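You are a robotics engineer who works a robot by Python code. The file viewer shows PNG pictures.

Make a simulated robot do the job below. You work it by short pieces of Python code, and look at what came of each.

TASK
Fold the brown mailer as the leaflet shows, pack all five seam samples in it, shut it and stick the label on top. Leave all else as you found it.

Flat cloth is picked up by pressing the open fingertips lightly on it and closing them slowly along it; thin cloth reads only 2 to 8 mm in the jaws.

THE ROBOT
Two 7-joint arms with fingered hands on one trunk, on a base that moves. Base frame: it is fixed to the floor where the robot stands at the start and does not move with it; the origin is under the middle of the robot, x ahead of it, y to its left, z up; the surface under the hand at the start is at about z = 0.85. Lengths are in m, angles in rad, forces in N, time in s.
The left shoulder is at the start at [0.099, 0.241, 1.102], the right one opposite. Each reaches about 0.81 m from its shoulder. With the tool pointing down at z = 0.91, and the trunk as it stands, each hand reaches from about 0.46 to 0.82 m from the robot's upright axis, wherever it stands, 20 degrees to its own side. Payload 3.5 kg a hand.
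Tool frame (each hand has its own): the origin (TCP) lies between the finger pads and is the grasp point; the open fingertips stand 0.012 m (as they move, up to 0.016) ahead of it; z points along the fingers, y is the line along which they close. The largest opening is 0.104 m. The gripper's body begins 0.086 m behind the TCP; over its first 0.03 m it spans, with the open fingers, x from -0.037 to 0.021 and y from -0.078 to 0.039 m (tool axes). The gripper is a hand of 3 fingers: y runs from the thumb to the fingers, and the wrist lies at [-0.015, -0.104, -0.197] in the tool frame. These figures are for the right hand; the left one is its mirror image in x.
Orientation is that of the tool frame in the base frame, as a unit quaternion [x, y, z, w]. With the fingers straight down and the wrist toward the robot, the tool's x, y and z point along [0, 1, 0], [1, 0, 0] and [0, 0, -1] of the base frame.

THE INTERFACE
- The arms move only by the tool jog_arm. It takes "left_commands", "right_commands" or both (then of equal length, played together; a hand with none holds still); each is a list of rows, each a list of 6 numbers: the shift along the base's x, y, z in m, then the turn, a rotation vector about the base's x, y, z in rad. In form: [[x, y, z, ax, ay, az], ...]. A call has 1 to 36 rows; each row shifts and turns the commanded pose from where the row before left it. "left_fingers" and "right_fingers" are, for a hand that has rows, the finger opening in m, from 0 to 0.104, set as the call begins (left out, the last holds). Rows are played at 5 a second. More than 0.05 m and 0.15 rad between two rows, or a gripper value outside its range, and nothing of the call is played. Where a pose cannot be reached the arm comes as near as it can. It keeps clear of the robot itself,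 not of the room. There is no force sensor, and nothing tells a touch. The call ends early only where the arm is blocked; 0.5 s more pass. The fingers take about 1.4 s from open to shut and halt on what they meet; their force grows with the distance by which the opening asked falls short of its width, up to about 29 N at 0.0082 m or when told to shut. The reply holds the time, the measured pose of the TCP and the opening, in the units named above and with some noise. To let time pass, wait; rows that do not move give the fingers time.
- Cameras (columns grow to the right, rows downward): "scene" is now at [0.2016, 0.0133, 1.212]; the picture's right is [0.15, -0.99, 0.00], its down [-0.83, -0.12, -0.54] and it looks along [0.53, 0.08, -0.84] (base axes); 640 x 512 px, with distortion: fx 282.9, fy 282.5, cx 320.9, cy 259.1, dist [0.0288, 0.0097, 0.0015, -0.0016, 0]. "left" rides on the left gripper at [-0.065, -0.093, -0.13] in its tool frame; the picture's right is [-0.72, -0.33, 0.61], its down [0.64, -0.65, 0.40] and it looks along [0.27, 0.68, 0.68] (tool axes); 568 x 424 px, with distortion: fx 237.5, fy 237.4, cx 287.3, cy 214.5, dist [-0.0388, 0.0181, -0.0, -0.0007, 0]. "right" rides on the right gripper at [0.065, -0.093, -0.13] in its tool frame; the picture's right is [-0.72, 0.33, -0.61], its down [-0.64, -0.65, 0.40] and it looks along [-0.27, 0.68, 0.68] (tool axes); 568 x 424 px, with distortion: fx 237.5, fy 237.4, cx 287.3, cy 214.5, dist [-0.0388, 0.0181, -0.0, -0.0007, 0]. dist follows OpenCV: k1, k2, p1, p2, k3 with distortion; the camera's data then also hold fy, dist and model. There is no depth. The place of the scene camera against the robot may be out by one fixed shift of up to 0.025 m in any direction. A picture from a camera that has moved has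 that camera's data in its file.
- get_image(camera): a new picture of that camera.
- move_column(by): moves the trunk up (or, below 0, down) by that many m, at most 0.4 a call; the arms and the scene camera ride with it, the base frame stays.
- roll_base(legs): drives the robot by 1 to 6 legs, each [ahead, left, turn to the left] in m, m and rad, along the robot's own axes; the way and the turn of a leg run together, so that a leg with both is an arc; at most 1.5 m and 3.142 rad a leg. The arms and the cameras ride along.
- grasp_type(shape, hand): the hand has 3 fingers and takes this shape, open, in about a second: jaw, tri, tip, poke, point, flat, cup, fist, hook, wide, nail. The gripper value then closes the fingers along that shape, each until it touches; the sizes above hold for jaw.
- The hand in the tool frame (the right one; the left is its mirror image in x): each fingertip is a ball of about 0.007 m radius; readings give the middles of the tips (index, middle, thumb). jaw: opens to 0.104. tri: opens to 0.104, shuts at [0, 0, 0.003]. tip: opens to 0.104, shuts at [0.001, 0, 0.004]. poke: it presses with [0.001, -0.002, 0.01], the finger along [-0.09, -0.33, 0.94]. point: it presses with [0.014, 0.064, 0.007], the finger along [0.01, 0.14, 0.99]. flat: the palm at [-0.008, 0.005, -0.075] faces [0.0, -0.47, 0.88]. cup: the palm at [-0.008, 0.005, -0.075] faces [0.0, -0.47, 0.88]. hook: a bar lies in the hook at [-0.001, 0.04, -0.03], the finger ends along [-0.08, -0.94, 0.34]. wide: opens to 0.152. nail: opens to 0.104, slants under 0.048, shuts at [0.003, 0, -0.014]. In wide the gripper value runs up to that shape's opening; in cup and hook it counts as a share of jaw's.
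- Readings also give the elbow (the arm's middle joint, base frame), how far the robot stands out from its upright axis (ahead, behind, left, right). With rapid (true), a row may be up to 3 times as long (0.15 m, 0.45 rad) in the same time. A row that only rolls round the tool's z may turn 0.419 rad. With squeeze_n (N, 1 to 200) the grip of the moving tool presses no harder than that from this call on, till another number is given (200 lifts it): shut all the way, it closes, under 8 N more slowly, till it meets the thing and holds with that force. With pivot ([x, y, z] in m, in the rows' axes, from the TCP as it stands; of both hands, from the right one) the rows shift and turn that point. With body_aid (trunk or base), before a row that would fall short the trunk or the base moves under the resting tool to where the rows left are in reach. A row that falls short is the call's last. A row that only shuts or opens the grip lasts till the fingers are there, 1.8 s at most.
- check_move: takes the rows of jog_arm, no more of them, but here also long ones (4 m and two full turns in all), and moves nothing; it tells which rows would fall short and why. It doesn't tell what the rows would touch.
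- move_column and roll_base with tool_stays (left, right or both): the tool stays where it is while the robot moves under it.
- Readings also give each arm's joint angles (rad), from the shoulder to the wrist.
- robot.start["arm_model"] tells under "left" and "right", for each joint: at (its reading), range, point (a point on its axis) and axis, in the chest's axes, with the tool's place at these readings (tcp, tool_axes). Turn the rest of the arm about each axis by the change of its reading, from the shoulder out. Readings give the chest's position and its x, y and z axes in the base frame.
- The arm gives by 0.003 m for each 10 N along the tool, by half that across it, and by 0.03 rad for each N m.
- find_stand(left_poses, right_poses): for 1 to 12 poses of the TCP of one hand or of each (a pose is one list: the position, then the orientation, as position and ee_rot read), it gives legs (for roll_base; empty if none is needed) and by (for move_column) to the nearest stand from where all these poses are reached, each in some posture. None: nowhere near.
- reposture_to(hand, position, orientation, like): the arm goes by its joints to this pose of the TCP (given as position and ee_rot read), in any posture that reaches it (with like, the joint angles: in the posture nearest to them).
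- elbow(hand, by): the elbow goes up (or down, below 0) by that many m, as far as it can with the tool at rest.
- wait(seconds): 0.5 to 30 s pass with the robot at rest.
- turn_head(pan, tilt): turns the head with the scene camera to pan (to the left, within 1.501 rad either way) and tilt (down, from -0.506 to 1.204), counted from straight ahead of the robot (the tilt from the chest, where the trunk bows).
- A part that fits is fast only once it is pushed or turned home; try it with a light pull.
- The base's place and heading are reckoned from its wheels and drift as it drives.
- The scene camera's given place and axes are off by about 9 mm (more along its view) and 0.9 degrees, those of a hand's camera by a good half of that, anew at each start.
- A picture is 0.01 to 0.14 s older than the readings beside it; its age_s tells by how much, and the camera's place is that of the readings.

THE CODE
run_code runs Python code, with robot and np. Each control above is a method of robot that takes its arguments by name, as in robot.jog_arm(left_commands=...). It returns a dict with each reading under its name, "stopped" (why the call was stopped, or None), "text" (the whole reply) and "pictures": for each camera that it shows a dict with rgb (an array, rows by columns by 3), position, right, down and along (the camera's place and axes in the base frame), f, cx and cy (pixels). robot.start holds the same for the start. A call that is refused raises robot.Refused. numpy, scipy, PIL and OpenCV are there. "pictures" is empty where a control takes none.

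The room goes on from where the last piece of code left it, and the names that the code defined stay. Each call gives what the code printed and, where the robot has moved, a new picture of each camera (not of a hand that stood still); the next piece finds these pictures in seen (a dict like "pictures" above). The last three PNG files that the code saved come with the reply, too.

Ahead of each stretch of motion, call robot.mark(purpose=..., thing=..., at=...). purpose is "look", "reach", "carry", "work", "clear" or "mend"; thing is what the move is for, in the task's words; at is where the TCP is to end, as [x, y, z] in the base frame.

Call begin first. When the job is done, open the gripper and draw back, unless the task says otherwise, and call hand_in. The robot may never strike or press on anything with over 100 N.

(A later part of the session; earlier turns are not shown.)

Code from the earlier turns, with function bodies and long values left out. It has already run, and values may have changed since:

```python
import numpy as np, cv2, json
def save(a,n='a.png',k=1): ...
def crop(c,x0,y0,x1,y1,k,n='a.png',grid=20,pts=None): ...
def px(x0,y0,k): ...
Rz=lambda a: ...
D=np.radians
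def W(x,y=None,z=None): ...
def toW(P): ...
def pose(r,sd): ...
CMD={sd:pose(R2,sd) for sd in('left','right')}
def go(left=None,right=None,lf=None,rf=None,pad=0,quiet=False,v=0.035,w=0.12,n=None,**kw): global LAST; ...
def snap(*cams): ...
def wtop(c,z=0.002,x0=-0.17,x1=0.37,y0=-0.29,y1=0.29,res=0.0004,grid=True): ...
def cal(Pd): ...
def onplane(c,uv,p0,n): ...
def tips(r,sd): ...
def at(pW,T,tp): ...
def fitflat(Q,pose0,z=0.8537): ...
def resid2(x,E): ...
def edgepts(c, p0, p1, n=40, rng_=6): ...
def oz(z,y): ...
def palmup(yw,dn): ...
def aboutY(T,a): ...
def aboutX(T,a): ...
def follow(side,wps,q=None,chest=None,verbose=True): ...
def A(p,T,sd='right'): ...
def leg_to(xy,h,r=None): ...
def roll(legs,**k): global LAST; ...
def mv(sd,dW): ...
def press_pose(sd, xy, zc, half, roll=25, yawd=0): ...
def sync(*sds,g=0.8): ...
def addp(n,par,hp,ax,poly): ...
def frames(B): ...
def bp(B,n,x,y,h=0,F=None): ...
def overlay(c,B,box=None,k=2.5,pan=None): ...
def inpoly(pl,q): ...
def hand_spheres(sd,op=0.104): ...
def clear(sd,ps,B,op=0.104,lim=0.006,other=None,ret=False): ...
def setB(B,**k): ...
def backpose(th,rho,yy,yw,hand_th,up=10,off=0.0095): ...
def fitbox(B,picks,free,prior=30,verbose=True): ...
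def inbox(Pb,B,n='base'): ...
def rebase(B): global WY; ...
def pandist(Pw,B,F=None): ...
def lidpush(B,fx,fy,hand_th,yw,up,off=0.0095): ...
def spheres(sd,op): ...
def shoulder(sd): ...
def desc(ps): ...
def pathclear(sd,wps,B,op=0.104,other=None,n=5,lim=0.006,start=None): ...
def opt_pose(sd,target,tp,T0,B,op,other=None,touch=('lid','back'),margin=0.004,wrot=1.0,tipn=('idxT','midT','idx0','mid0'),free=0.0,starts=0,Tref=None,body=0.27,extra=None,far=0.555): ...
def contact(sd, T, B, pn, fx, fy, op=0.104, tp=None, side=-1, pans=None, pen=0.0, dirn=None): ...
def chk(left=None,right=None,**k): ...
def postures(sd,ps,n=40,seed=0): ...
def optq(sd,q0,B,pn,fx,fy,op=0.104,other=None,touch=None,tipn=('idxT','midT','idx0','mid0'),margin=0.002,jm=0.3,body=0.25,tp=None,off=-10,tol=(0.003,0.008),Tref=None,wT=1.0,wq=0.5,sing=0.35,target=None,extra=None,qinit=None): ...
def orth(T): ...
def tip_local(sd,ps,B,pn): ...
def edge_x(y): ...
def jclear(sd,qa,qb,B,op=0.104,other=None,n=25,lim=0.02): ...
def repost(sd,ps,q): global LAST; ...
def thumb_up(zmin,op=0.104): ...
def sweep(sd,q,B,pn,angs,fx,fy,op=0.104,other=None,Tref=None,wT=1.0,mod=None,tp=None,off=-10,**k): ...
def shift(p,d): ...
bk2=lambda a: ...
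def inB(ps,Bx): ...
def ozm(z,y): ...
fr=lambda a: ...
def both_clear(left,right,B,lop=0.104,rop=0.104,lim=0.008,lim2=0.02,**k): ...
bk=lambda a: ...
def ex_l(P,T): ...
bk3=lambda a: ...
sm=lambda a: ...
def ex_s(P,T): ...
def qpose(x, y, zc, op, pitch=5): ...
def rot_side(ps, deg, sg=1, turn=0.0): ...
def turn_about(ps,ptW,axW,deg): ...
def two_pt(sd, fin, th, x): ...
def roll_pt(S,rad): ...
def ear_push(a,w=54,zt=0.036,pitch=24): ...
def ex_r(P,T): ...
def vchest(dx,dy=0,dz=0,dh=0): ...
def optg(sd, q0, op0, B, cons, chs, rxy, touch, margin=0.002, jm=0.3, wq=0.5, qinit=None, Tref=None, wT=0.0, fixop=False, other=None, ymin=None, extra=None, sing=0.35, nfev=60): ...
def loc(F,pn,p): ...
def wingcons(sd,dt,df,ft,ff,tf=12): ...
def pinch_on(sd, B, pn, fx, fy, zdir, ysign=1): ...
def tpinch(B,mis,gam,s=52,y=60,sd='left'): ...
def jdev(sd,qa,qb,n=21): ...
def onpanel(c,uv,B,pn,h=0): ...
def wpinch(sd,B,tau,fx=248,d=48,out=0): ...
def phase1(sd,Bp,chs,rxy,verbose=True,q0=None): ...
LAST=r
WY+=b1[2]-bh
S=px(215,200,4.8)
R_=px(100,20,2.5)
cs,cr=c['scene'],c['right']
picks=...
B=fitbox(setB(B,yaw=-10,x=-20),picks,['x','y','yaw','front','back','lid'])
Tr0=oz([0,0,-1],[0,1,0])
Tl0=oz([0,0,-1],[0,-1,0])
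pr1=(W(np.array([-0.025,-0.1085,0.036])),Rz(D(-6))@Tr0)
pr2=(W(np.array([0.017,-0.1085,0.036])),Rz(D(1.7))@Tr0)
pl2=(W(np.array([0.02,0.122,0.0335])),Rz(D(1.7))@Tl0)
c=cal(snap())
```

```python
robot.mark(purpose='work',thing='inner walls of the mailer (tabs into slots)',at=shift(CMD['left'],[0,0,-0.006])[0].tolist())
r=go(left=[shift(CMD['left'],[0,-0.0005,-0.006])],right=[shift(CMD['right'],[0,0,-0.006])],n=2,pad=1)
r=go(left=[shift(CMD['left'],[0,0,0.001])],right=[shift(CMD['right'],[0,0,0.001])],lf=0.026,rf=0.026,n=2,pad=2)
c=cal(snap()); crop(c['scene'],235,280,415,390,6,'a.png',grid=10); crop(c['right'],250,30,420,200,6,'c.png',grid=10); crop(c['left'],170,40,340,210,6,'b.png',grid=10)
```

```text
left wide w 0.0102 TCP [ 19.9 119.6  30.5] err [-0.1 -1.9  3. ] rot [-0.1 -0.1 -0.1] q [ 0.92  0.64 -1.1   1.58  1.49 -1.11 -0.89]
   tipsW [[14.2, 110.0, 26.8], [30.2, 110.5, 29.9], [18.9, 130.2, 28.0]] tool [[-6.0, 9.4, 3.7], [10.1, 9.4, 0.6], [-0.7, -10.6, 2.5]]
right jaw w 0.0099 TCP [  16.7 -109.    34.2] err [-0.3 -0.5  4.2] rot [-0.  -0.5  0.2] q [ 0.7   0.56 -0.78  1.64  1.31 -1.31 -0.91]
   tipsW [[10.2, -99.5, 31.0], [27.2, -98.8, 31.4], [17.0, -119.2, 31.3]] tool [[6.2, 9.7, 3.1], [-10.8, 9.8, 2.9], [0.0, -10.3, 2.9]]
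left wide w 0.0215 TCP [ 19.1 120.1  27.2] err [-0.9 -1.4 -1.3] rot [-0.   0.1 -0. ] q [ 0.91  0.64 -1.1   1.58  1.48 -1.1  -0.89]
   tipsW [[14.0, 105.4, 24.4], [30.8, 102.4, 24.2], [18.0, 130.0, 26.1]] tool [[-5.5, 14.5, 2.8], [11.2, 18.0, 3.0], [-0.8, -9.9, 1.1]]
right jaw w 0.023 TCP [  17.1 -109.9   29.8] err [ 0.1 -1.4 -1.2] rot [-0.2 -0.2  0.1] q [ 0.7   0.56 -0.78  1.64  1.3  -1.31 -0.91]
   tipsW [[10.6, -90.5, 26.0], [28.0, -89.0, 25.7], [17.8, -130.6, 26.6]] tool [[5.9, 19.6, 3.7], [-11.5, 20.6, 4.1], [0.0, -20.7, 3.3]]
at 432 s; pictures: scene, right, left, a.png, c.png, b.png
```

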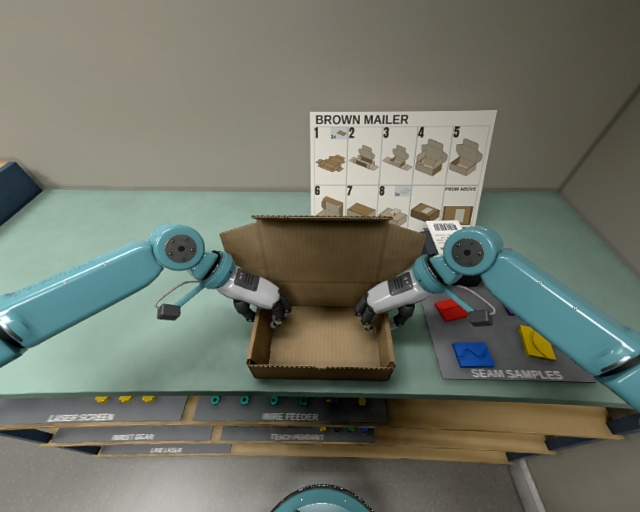

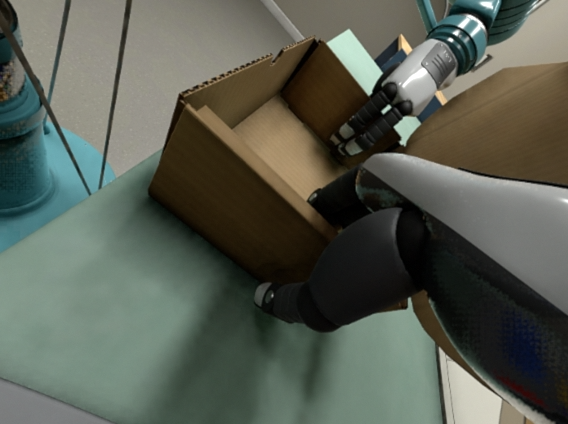

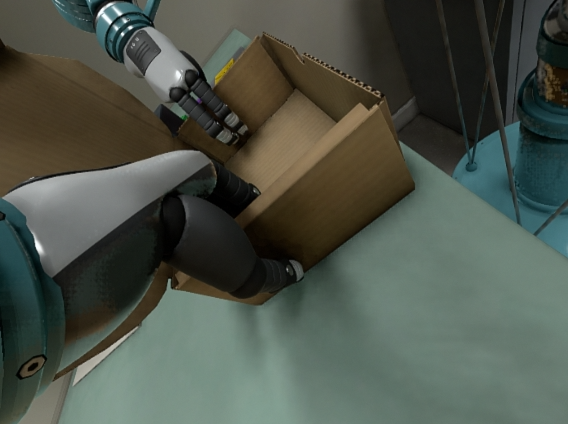

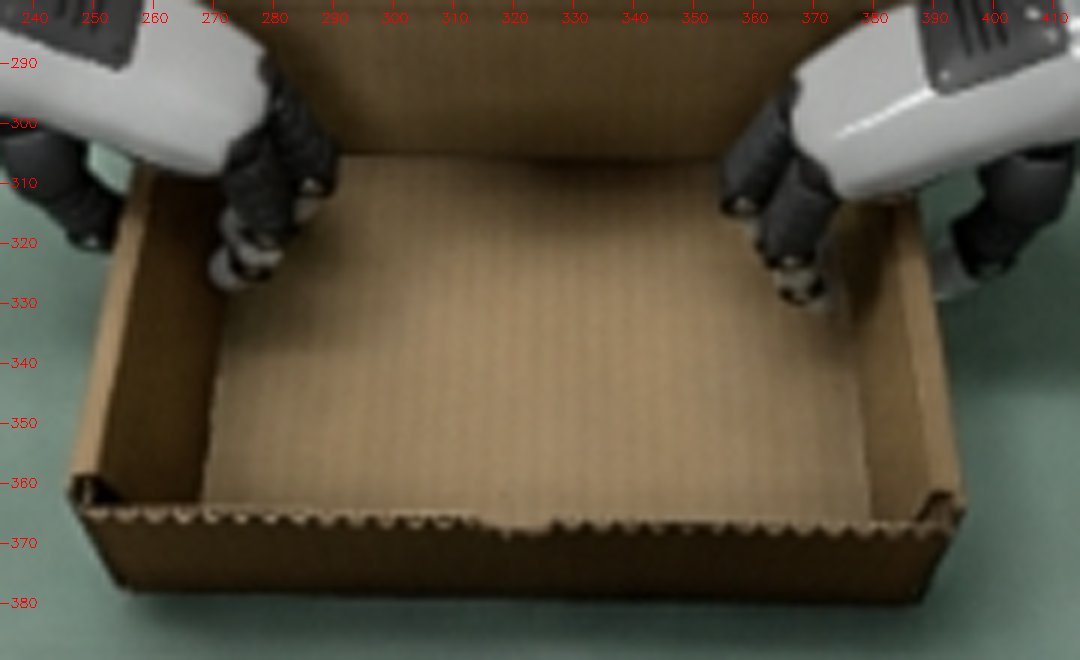

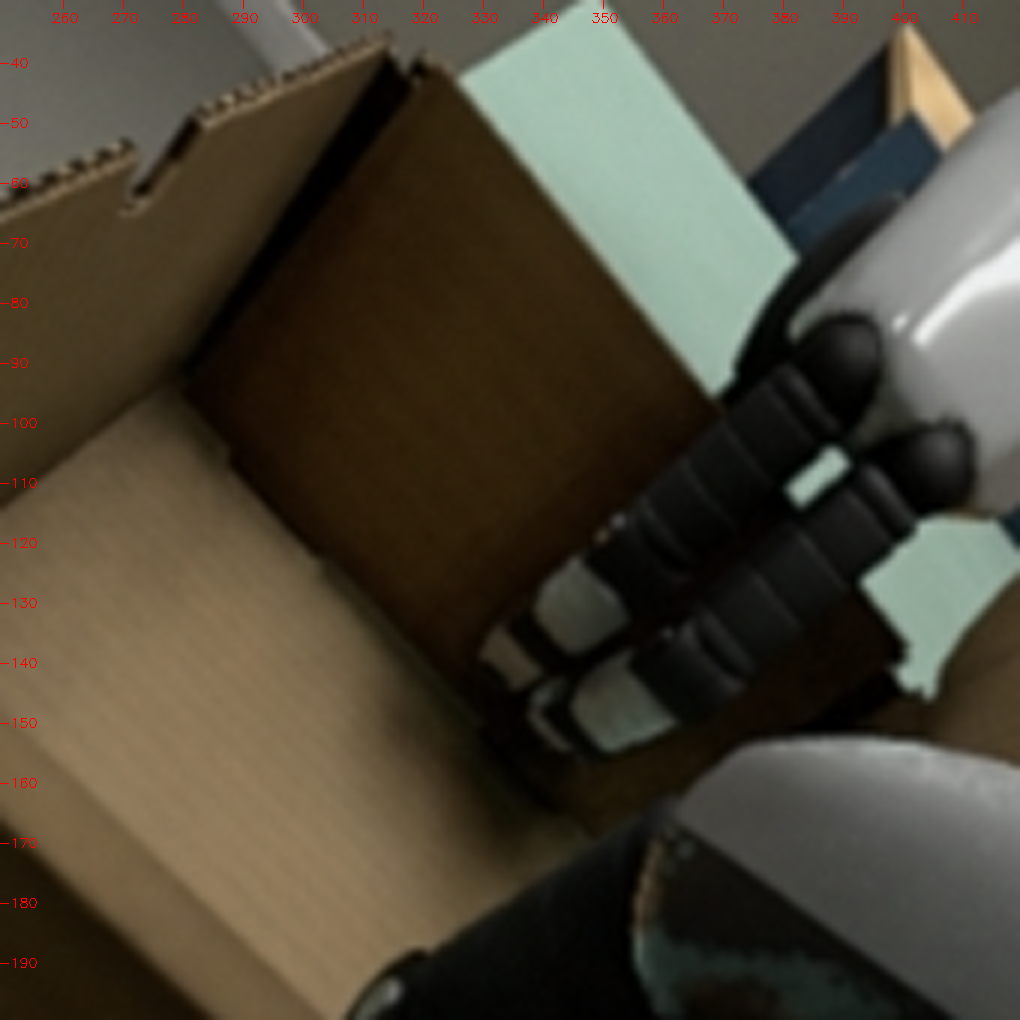

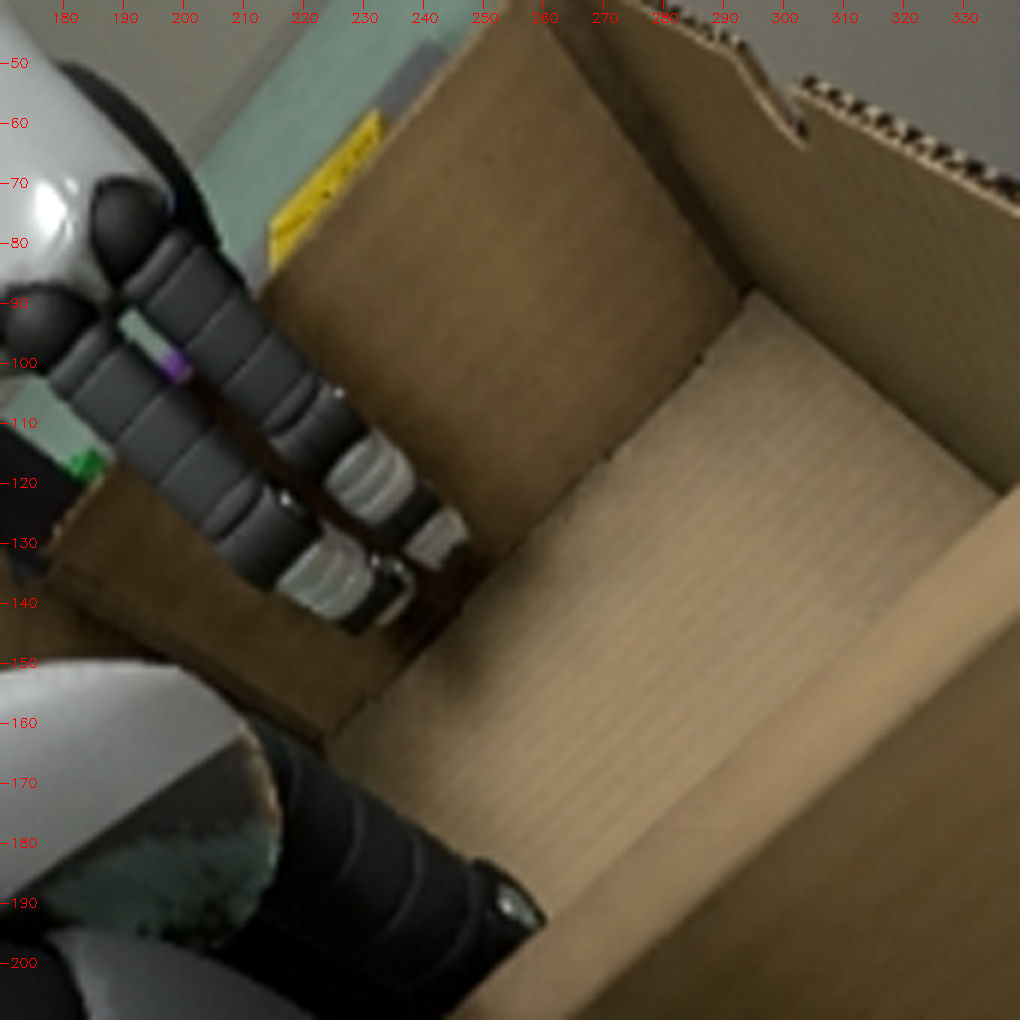

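```python
B=setB(B,x=0.5,y=5.5,yaw=0.8,back=84,lid=1,front=85,tuck=52)
save(overlay(c['scene'],B,(215,200,455,415),4.8),'a.png')
oL=(pose(LAST,'left'),0.026)
a1=(W(np.array([0.005,-0.111,0.102])),Tr0); a2=shift(a1,[0,0,-0.0165])
Tq=oz([0.3,0.1,-0.95],[0,1,0.1]); b2=at([-0.047,0.1155,0.088],Tq,[0,-0.0075,0.003]); b1=shift(b2,[0,0,0.015]); bm=(W(np.array([-0.03,0.0,0.118])),oz([0.18,0.05,-0.98],[0,1,0]))
print(desc(b2)); pathclear('right',[a1,a2,a1,bm,b1,b2],B,0.0,other=oL,lim=0.012,n=3)
follow('right',[a1,bm,b1]); chk(right=[a1,bm,b1,b2],v=0.03)
```

```text
('P', [-48.0, 123.0, 92.0], 'z', [0.3, 0.1, -0.95], 'y', [-0.0, 0.99, 0.1])
0.0 [('earFR', 'idxT', 7.4), ('earBR', 'idxT', -1.3), ('sideR', 'thT', -4.8), ('stripR', 'idx2', 11.8), ('innerR', 'idxT', -7.0)]
0.3 [('earFR', 'idxT', 5.4), ('earBR', 'midT', -1.9), ('sideR', 'thT', -4.0), ('stripR', 'idx1', 6.7), ('innerR', 'idxT', -7.0)]
0.7 [('earFR', 'idxT', 5.3), ('earBR', 'midT', -2.0), ('sideR', 'thT', -3.2), ('stripR', 'idx0', -3.7), ('innerR', 'idxT', -6.8)]
1.0 [('sideR', 'thT', 11.5), ('stripR', 'idxT', 8.8), ('innerR', 'idxT', 10.8)]
1.3 [('sideR', 'thT', 6.3), ('stripR', 'idxT', 3.3), ('innerR', 'idxT', 5.3)]
1.7 [('earBR', 'midT', 9.3), ('sideR', 'thT', 1.4), ('stripR', 'idxT', -2.2), ('innerR', 'idxT', -0.1)]
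2.0 [('earFR', 'idxT', 8.8), ('earBR', 'midT', 4.3), ('sideR', 'thT', -2.1), ('stripR', 'idxT', -7.0), ('innerR', 'idxT', -5.4)]
2.3 [('earBR', 'midT', 9.3), ('sideR', 'thT', 1.4), ('stripR', 'idxT', -2.2), ('innerR', 'idxT', -0.1)]
2.7 [('sideR', 'thT', 6.3), ('stripR', 'idxT', 3.3), ('innerR', 'idxT', 5.3)]
3.0 [('sideR', 'thT', 11.5), ('stripR', 'idxT', 8.8), ('innerR', 'idxT', 10.8)]
5.3 [('sideL', 'thT', 10.7), ('stripL', 'thT', 7.9), ('innerL', 'thT', 10.1)]
5.7 [('earFL', 'thT', 7.5), ('sideL', 'thT', 6.0), ('stripL', 'thT', 2.9), ('innerL', 'thT', 5.1)]
6.0 [('earFL', 'thT', 2.6), ('sideL', 'thT', 1.6), ('stripL', 'thT', -2.1), ('innerL', 'thT', 0.3)]
[ 0.76  0.62 -0.73  1.83  1.35 -1.41 -0.71] 0.0002 elbow [-0.18 -0.4   0.23] wrist [ 0.02 -0.22  0.3 ]
[ 0.75  0.42 -0.88  2.04  0.99 -1.34 -0.45] 0.0 elbow [-0.17 -0.34  0.2 ] wrist [-0.05 -0.11  0.31]
[ 0.73  0.12 -1.07  1.91  0.61 -1.25 -0.32] 0.0 elbow [-0.17 -0.25  0.18] wrist [-0.09 -0.    0.29]
every row is in reach
at 432 s; pictures: scene, a.png
```

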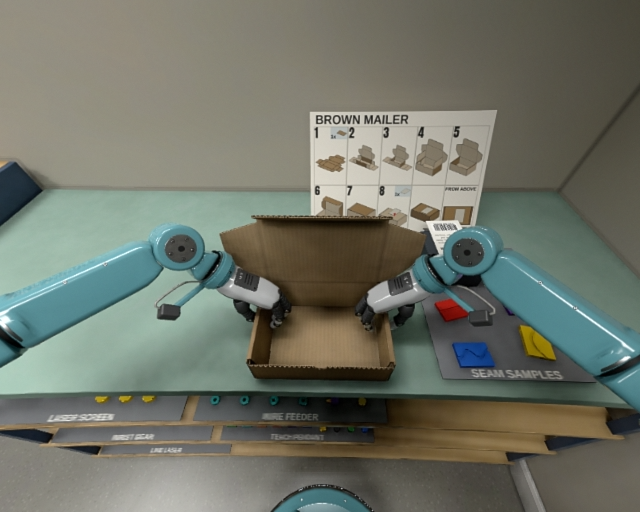

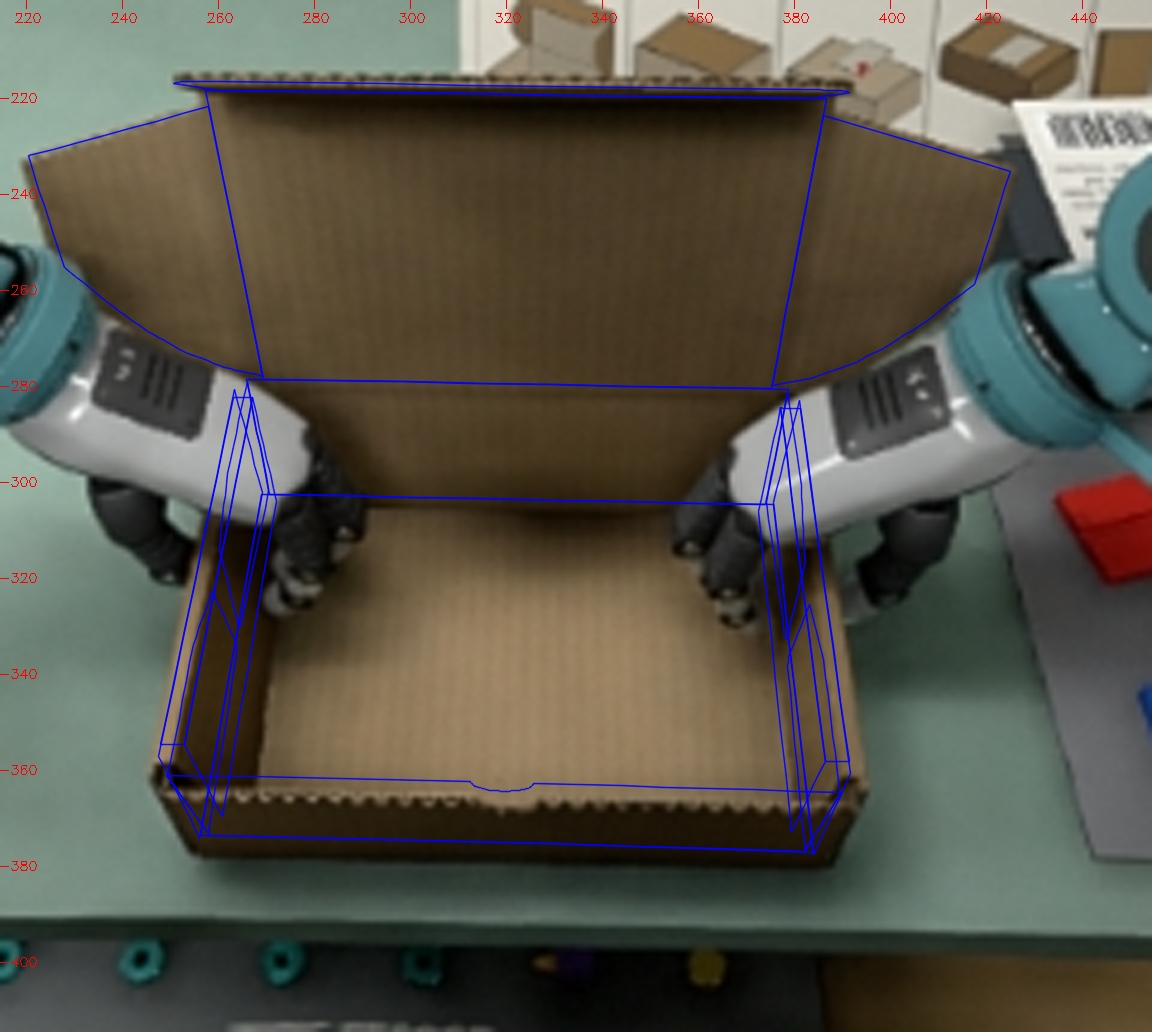

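```python
robot.mark(purpose='work',thing='top of the right inner wall (tabs home)',at=a2[0].tolist())
r=go(right=[a1],rf=0.03,v=0.03,quiet=True,squeeze_n=200)
r=go(right=[shift(a1,[0,0,-0.005])],rf=0.0,n=2,quiet=True)
r=go(right=[a2],n=3,pad=1)
c1=cal(snap())
robot.mark(purpose='mend',thing='top of the left inner wall (tabs home)',at=b2[0].tolist())
r=go(right=[shift(a1,[-0.004,0.004,0.003]),bm,b1],v=0.035)
c=cal(snap()); crop(c['scene'],215,240,415,390,5.5,'a.png',grid=10); save(c['right']['rgb'],'c.png',2); crop(c1['left'],170,40,340,210,6,'b.png',grid=10)
```

```text
left wide w 0.0184 TCP [ 18.7 120.   27.5] err [-1.3 -1.5 -1. ] rot [-0.1  0.1 -0. ] q [ 0.91  0.64 -1.1   1.58  1.48 -1.1  -0.89]
   tipsW [[12.5, 102.8, 24.0], [29.8, 101.9, 23.1], [18.8, 136.3, 24.1]] tool [[-6.7, 17.0, 3.6], [10.6, 18.4, 4.4], [0.6, -16.3, 3.4]]
right jaw w 0.0 TCP [   6.5 -109.9   91.6] err [1.5 1.1 6.1] rot [ 0.5 -0.2  0. ] q [ 0.74  0.61 -0.74  1.81  1.34 -1.39 -0.74]
   tipsW [[1.1, -108.3, 88.7], [19.1, -109.1, 89.7], [9.5, -111.4, 90.7]] tool [[5.5, 1.6, 2.9], [-12.5, 0.8, 2.0], [-2.9, -1.5, 0.9]]
left wide w 0.0186 TCP [ 19.4 119.6  27.6] err [-0.6 -1.9 -0.9] rot [-0.   0.1 -0. ] q [ 0.91  0.64 -1.1   1.58  1.48 -1.1  -0.89]
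   tipsW [[13.2, 102.4, 24.0], [30.6, 101.5, 23.2], [19.6, 135.9, 24.2]] tool [[-6.7, 17.0, 3.6], [10.6, 18.4, 4.4], [0.6, -16.3, 3.4]]
right jaw w 0.0 TCP [-48.7 121.8 107. ] err [-0.7 -0.9  0.4] rot [-0.1 -0.   0.3] q [ 0.74  0.12 -1.08  1.9   0.62 -1.25 -0.32]
   tipsW [[-54.0, 121.1, 103.2], [-40.3, 127.4, 105.1], [-46.9, 124.6, 108.0]] tool [[6.2, -1.0, 1.9], [-7.3, 5.4, 4.9], [-1.9, 2.9, -0.1]]
at 440 s; pictures: scene, right, a.png, c.png, b.png
```

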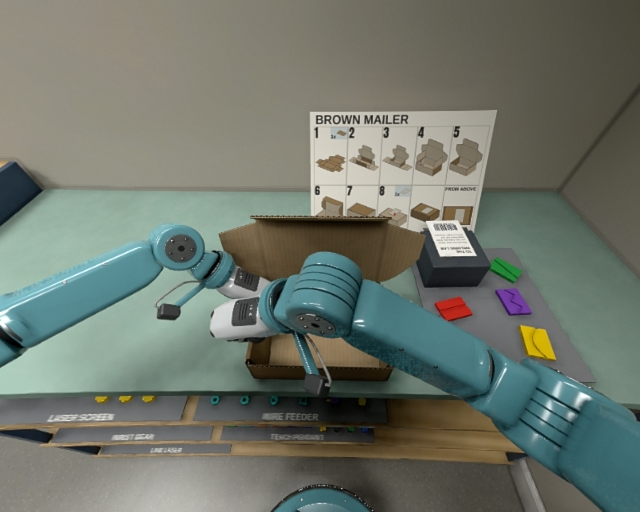

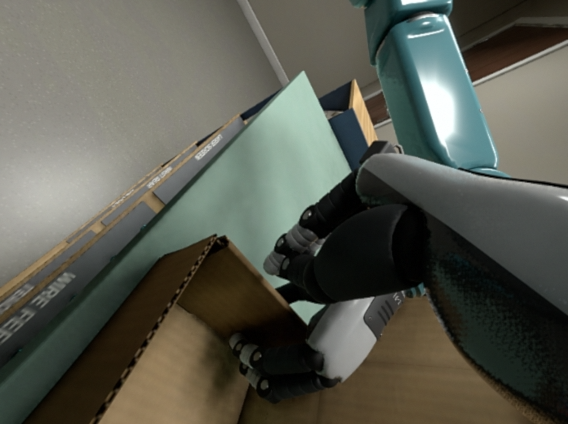

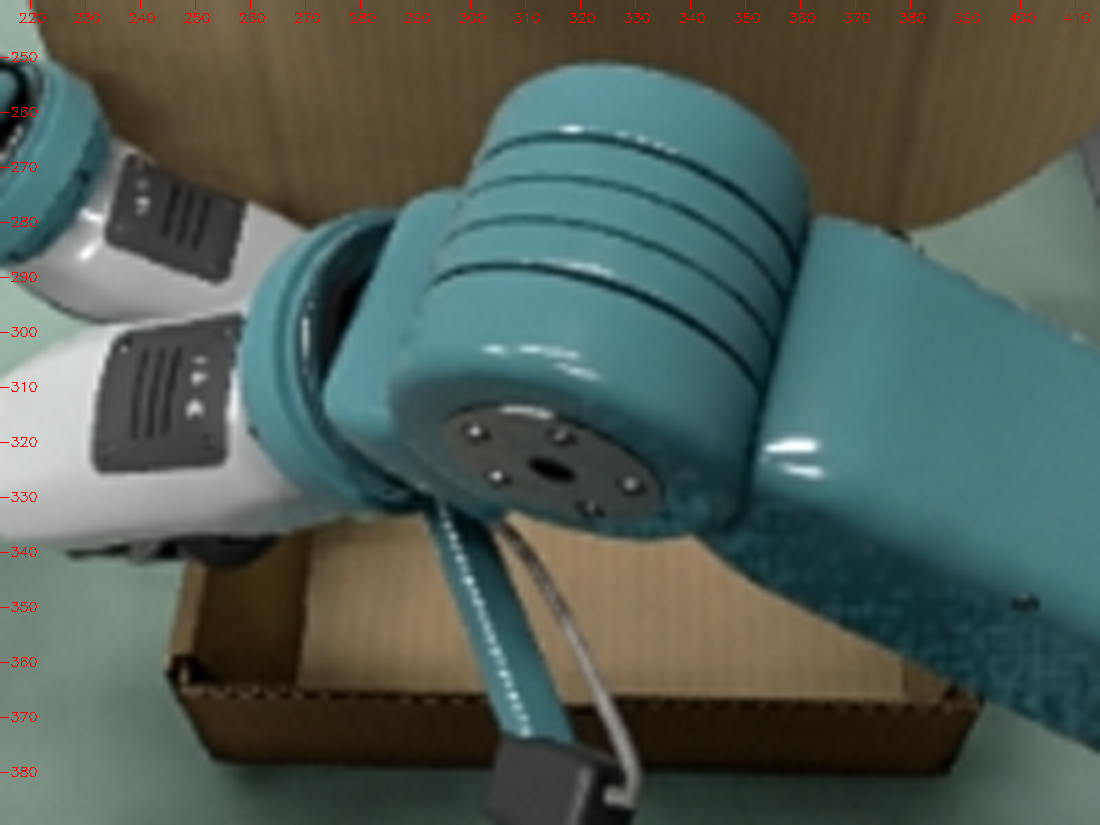

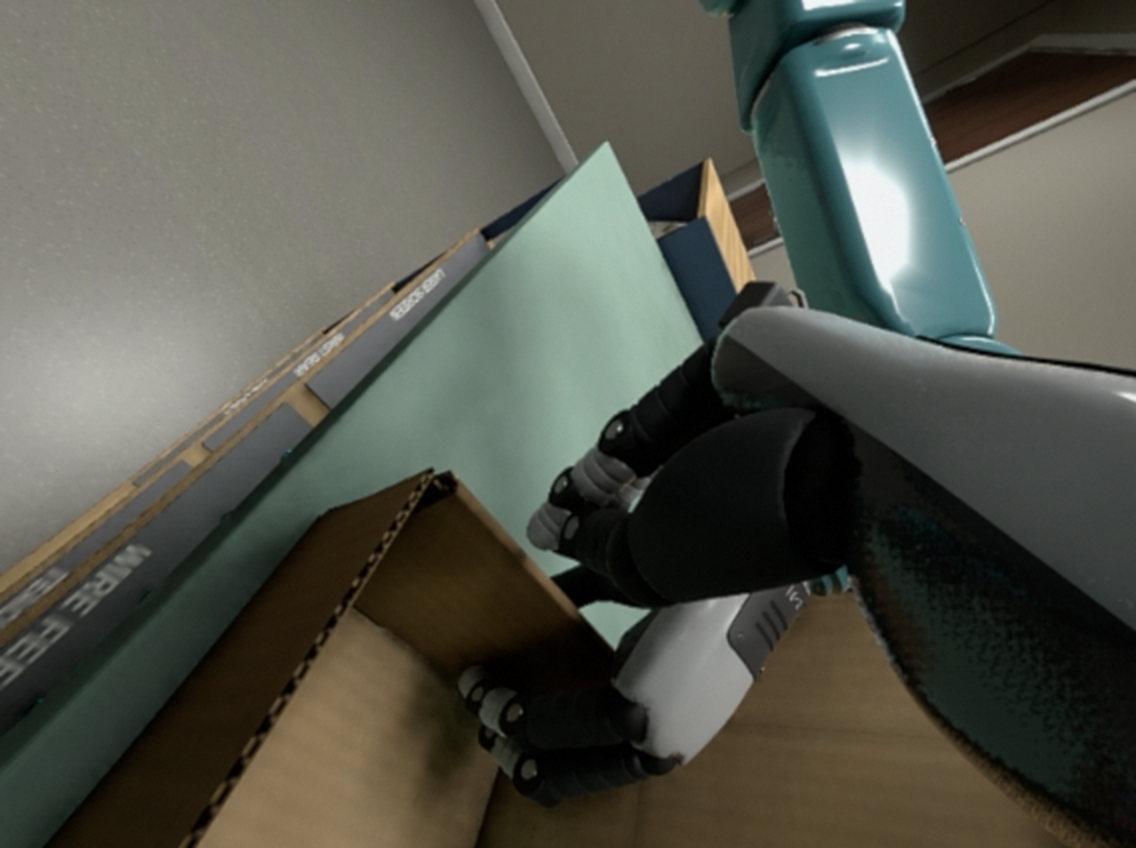

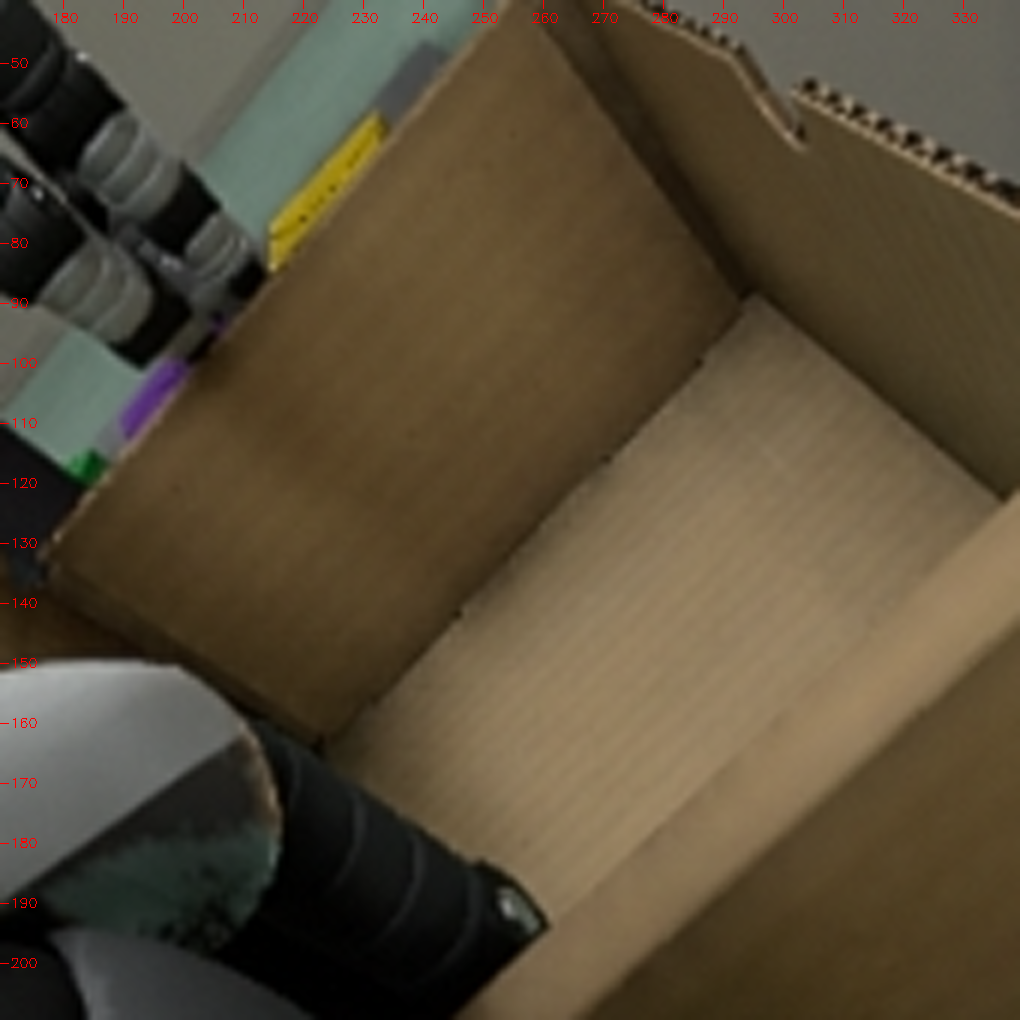

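```python
csamp=c['scene']
b2=(W(np.array([-0.046,0.1165,0.0885])),Tq); b1=shift(b2,[0,0,0.012])
r=go(right=[b1,b2],v=0.008)
r=go(left=[shift(CMD['left'],[0,0,0.001])],lf=0.009,n=1,pad=2,squeeze_n=14)
r=go(right=[shift(b2,[0,0,-0.003])],n=1,pad=1,squeeze_n=200)
c=cal(snap()); crop(c['scene'],215,240,415,390,5.5,'a.png',grid=10); crop(c['right'],130,210,350,424,5,'c.png')
```

```text
left wide w 0.0173 TCP [ 19.1 119.7  27.8] err [-0.9 -1.8 -0.7] rot [-0.   0.1 -0. ] q [ 0.91  0.64 -1.1   1.58  1.48 -1.1  -0.89]
   tipsW [[12.9, 102.5, 24.2], [30.2, 101.6, 23.4], [19.2, 136.0, 24.4]] tool [[-6.7, 17.0, 3.6], [10.6, 18.4, 4.4], [0.6, -16.3, 3.4]]
right jaw w 0.0 TCP [-46.1 116.4  91.6] err [-0.1 -0.1  3.1] rot [ 0.2 -0.2  0.3] q [ 0.72  0.15 -1.08  1.89  0.62 -1.2  -0.34]
   tipsW [[-51.5, 115.8, 87.8], [-37.7, 122.1, 89.7], [-44.4, 119.3, 92.6]] tool [[6.2, -1.0, 1.9], [-7.3, 5.4, 4.9], [-1.9, 2.9, -0.1]]
left wide w 0.0172 TCP [ 18.1 120.1  28.9] err [-1.9 -1.4 -0.6] rot [-0.   0.1 -0. ] q [ 0.91  0.64 -1.1   1.58  1.48 -1.1  -0.89]
   tipsW [[12.5, 107.8, 25.6], [29.3, 106.5, 27.8], [17.9, 131.5, 27.7]] tool [[-5.9, 12.2, 3.3], [10.8, 14.0, 1.1], [0.2, -11.4, 1.2]]
right jaw w 0.0 TCP [-46.2 116.3  91.1] err [-0.2 -0.2  2.6] rot [ 0.1 -0.1  0.3] q [ 0.72  0.15 -1.08  1.89  0.62 -1.2  -0.34]
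   tipsW [[-51.5, 115.7, 87.3], [-38.3, 121.7, 89.2], [-44.4, 118.1, 91.2]] tool [[6.2, -1.0, 1.9], [-6.8, 5.1, 4.7], [-1.7, 1.8, 0.6]]
left wide w 0.0135 TCP [ 18.2 119.9  29.1] err [-1.8 -1.6 -0.4] rot [-0.   0.1 -0. ] q [ 0.91  0.64 -1.1   1.58  1.49 -1.1  -0.9 ]
   tipsW [[12.7, 109.2, 25.3], [29.9, 107.9, 26.0], [17.5, 129.3, 26.9]] tool [[-5.8, 10.5, 3.8], [11.4, 12.3, 3.1], [-0.4, -9.4, 2.2]]
right jaw w 0.0 TCP [-45.5 117.5  91.9] err [0.5 1.  6.4] rot [ 0.2 -0.3  0.4] q [ 0.71  0.15 -1.08  1.89  0.62 -1.19 -0.35]
   tipsW [[-50.9, 116.9, 88.1], [-36.3, 122.6, 91.0], [-43.8, 119.3, 92.0]] tool [[6.2, -1.0, 1.9], [-8.4, 4.9, 4.2], [-1.7, 1.8, 0.6]]
at 443 s; pictures: scene, right, left, a.png, c.png
```

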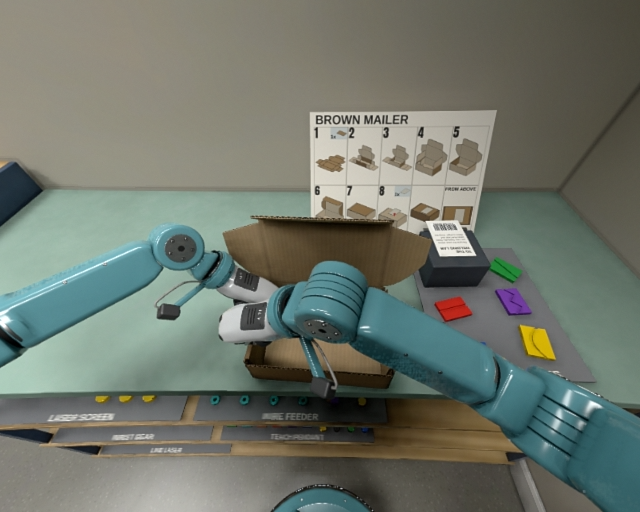

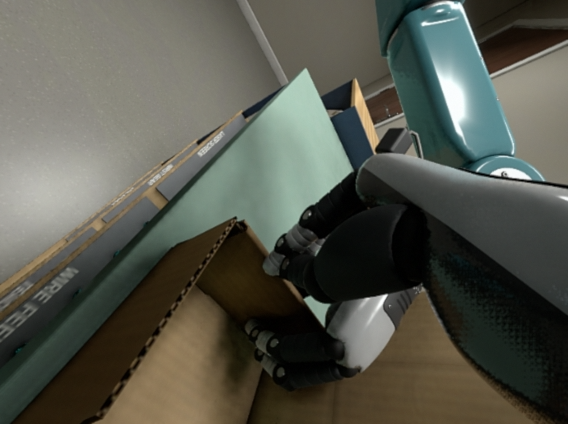

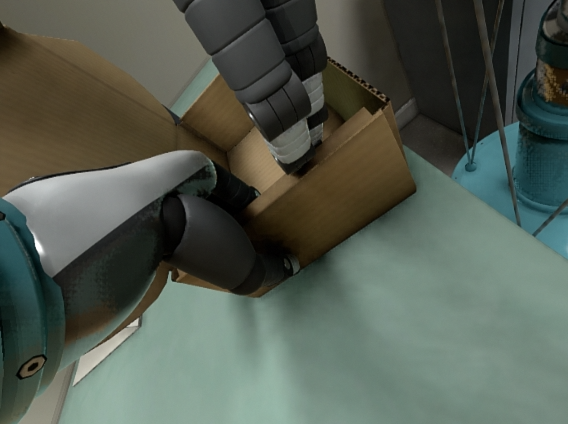

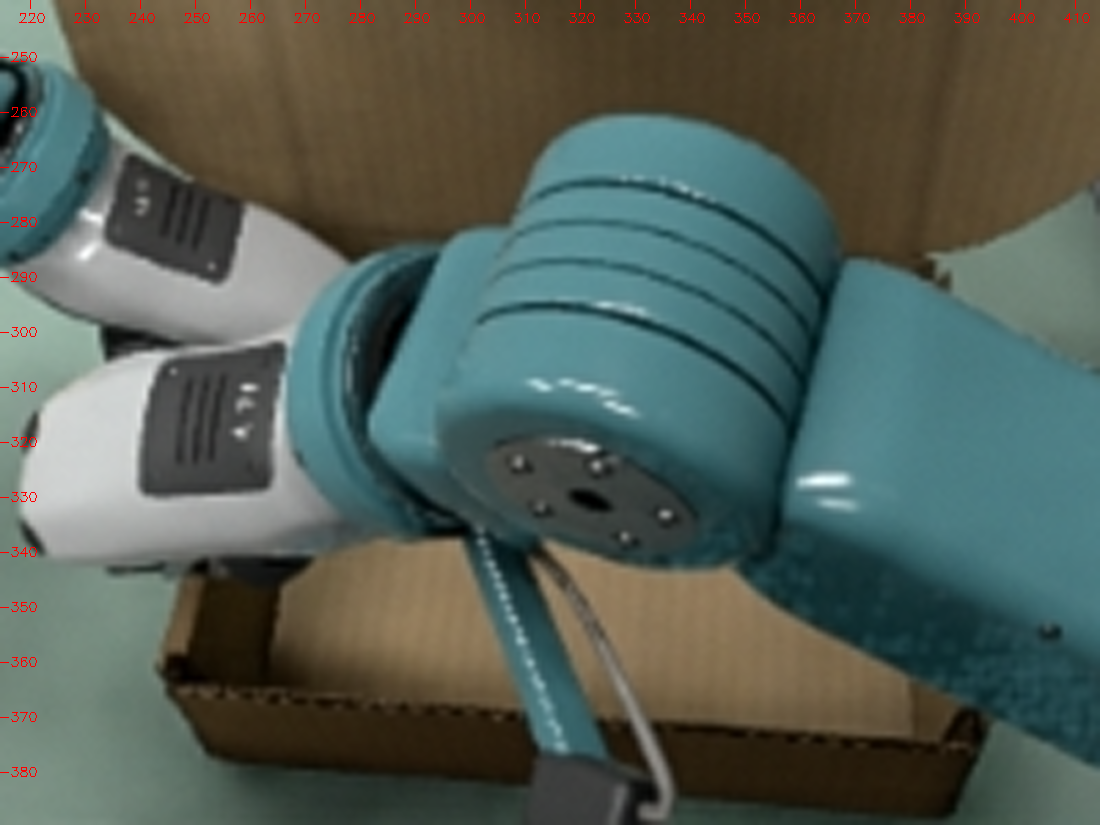

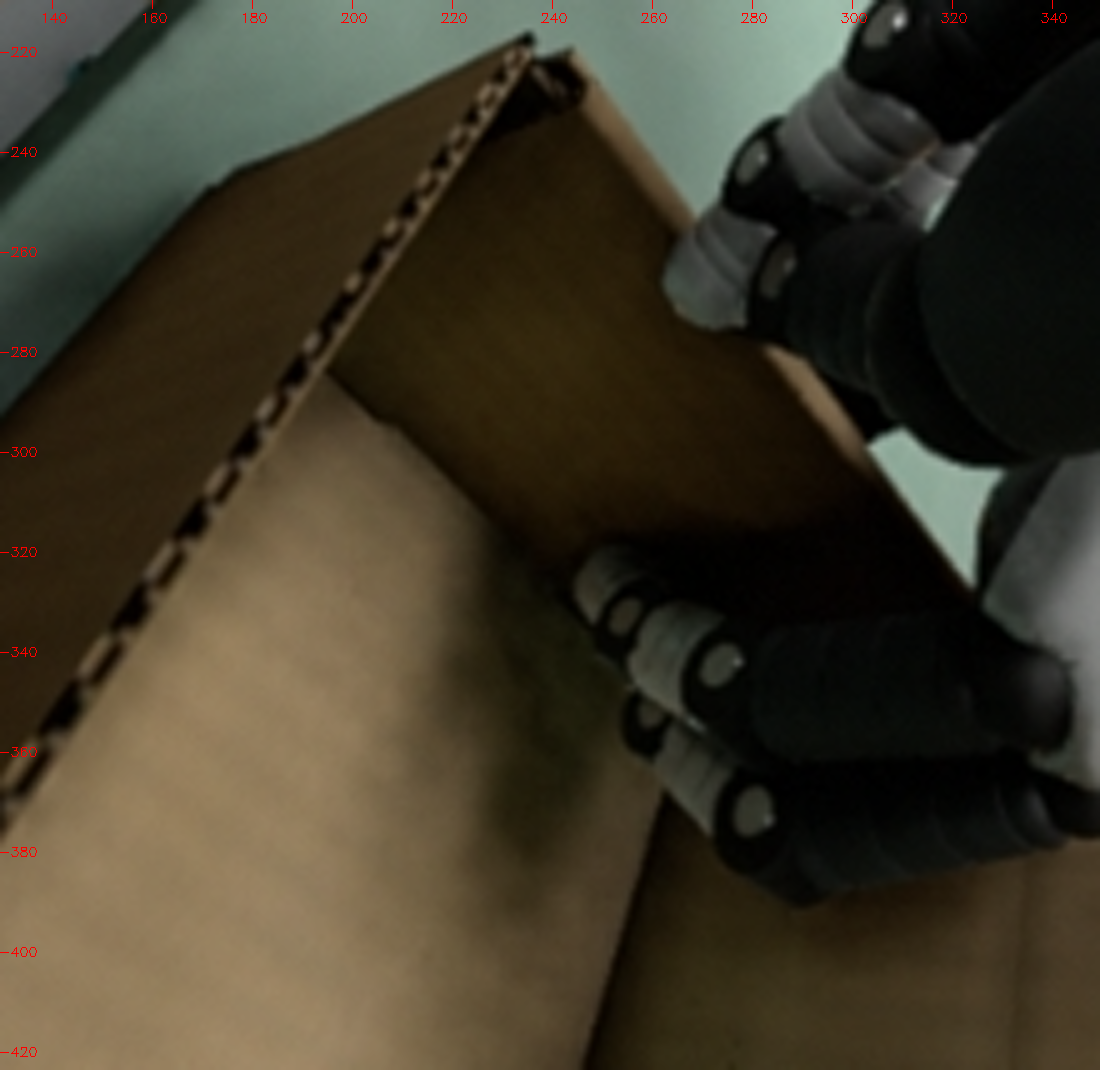

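```python
r=go(left=[shift(CMD['left'],[0,0.0005,-0.001])],lf=0.003,n=1,pad=2,squeeze_n=200)
c1=cal(snap())
r=go(left=[shift(CMD['left'],[0,0,0.001])],lf=0.03,n=1,pad=3)
c=cal(snap())
def bright(a,g=0.55): return (255*(a/255.)**g).astype(np.uint8)
save(np.hstack([bright(crop(k['right'],170,250,290,400,5,None)) for k in (c1,c)]),'a.png')
```

```text
left wide w 0.0089 TCP [ 17.6 119.5  29.4] err [-2.4 -2.5  0.9] rot [-0.1  0.1 -0. ] q [ 0.91  0.64 -1.1   1.58  1.49 -1.1  -0.89]
   tipsW [[13.0, 108.9, 26.2], [28.4, 107.6, 26.0], [18.8, 127.5, 27.7]] tool [[-4.9, 10.4, 3.2], [10.4, 12.2, 3.4], [1.4, -8.0, 1.7]]
right jaw w 0.0 TCP [-45.5 117.4  91.6] err [0.5 0.9 6.1] rot [ 0.4 -0.3  0.3] q [ 0.71  0.15 -1.08  1.89  0.61 -1.19 -0.35]
   tipsW [[-50.8, 116.8, 87.8], [-36.3, 122.5, 90.7], [-43.7, 119.2, 91.7]] tool [[6.2, -1.0, 1.9], [-8.4, 4.9, 4.2], [-1.7, 1.8, 0.6]]
left wide w 0.0284 TCP [ 17.6 120.7  29.1] err [-2.4 -1.3 -0.4] rot [-0.   0.1 -0. ] q [ 0.91  0.64 -1.1   1.58  1.49 -1.11 -0.89]
   tipsW [[12.0, 99.6, 24.9], [29.0, 98.7, 25.4], [17.3, 143.9, 26.3]] tool [[-6.2, 20.9, 4.2], [10.8, 22.3, 3.7], [0.4, -23.2, 2.8]]
right jaw w 0.0 TCP [-46.1 116.6  90.2] err [-0.1  0.1  4.7] rot [ 0.4 -0.3  0.3] q [ 0.71  0.15 -1.08  1.89  0.61 -1.19 -0.35]
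   tipsW [[-51.4, 115.9, 86.4], [-36.8, 121.7, 89.3], [-44.3, 118.4, 90.3]] tool [[6.2, -1.0, 1.9], [-8.4, 4.9, 4.2], [-1.7, 1.8, 0.6]]
at 445 s; pictures: scene, left, a.png
```

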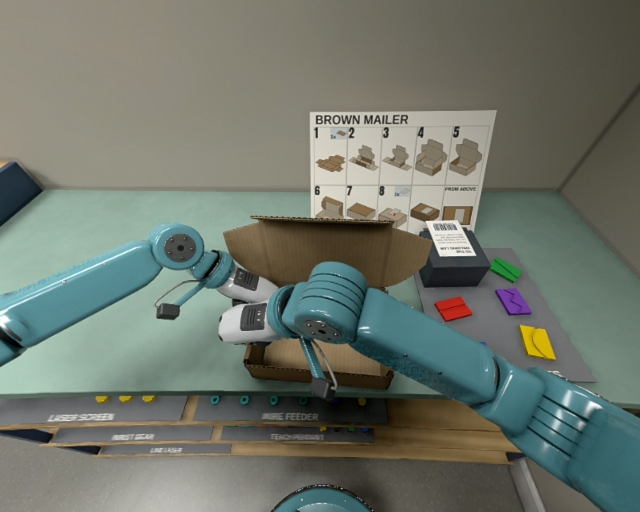

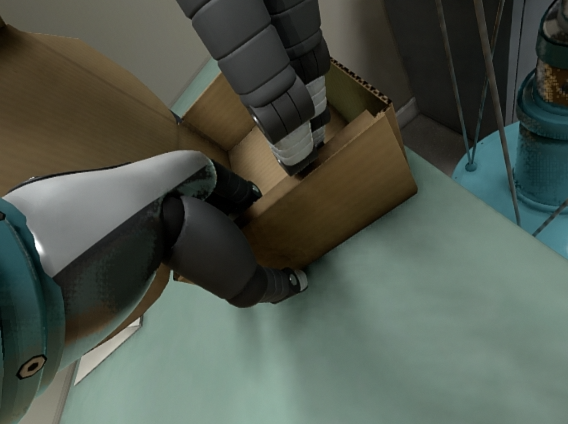

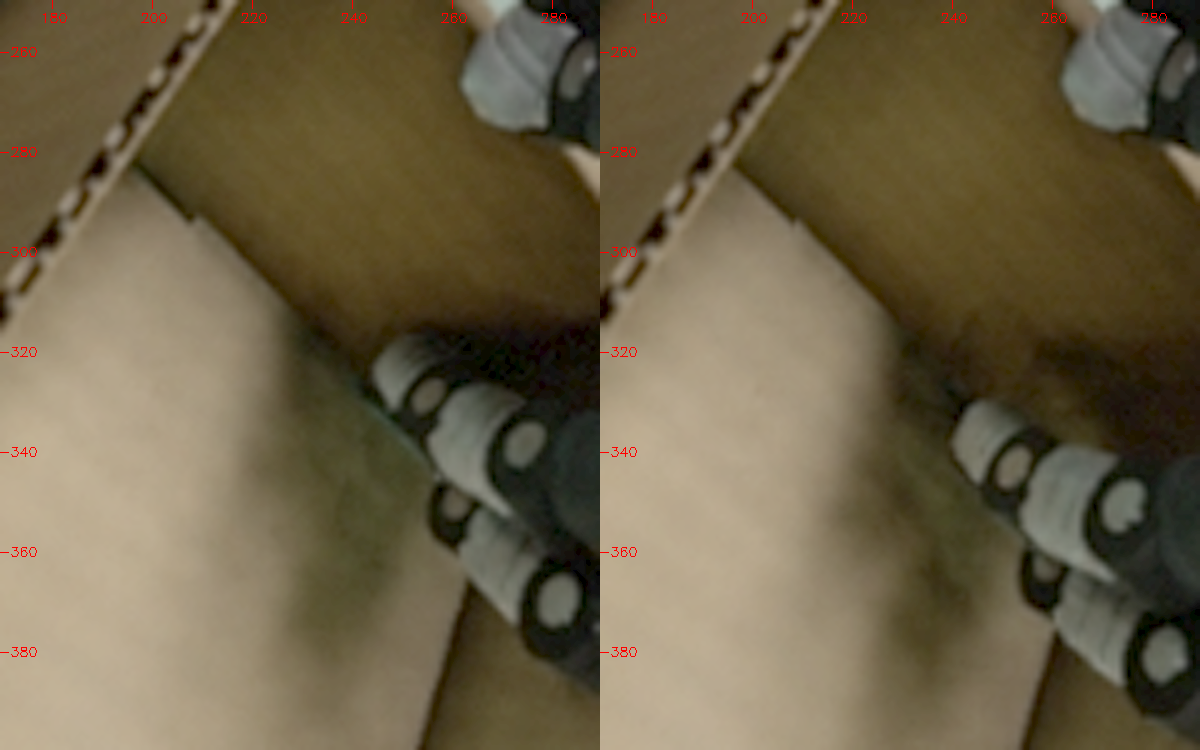

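```python
c=cal(snap())
def avg(cam,n=6):
    cs=[cal(snap(cam))[cam] for i in range(n)]; o=dict(cs[-1]); o['rgb']=np.mean([k['rgb'] for k in cs],0).round().astype(np.uint8); return o
csamp=avg('scene')
crop(csamp,410,210,580,380,6.5,'a.png',grid=10); crop(cs,410,290,600,390,6,'b.png',grid=10)
save(wtop(csamp,0.012,-0.1,0.33,-0.52,-0.18,0.0004),'c.png')
```

```text
at 445 s; pictures: a.png, b.png, c.png
```

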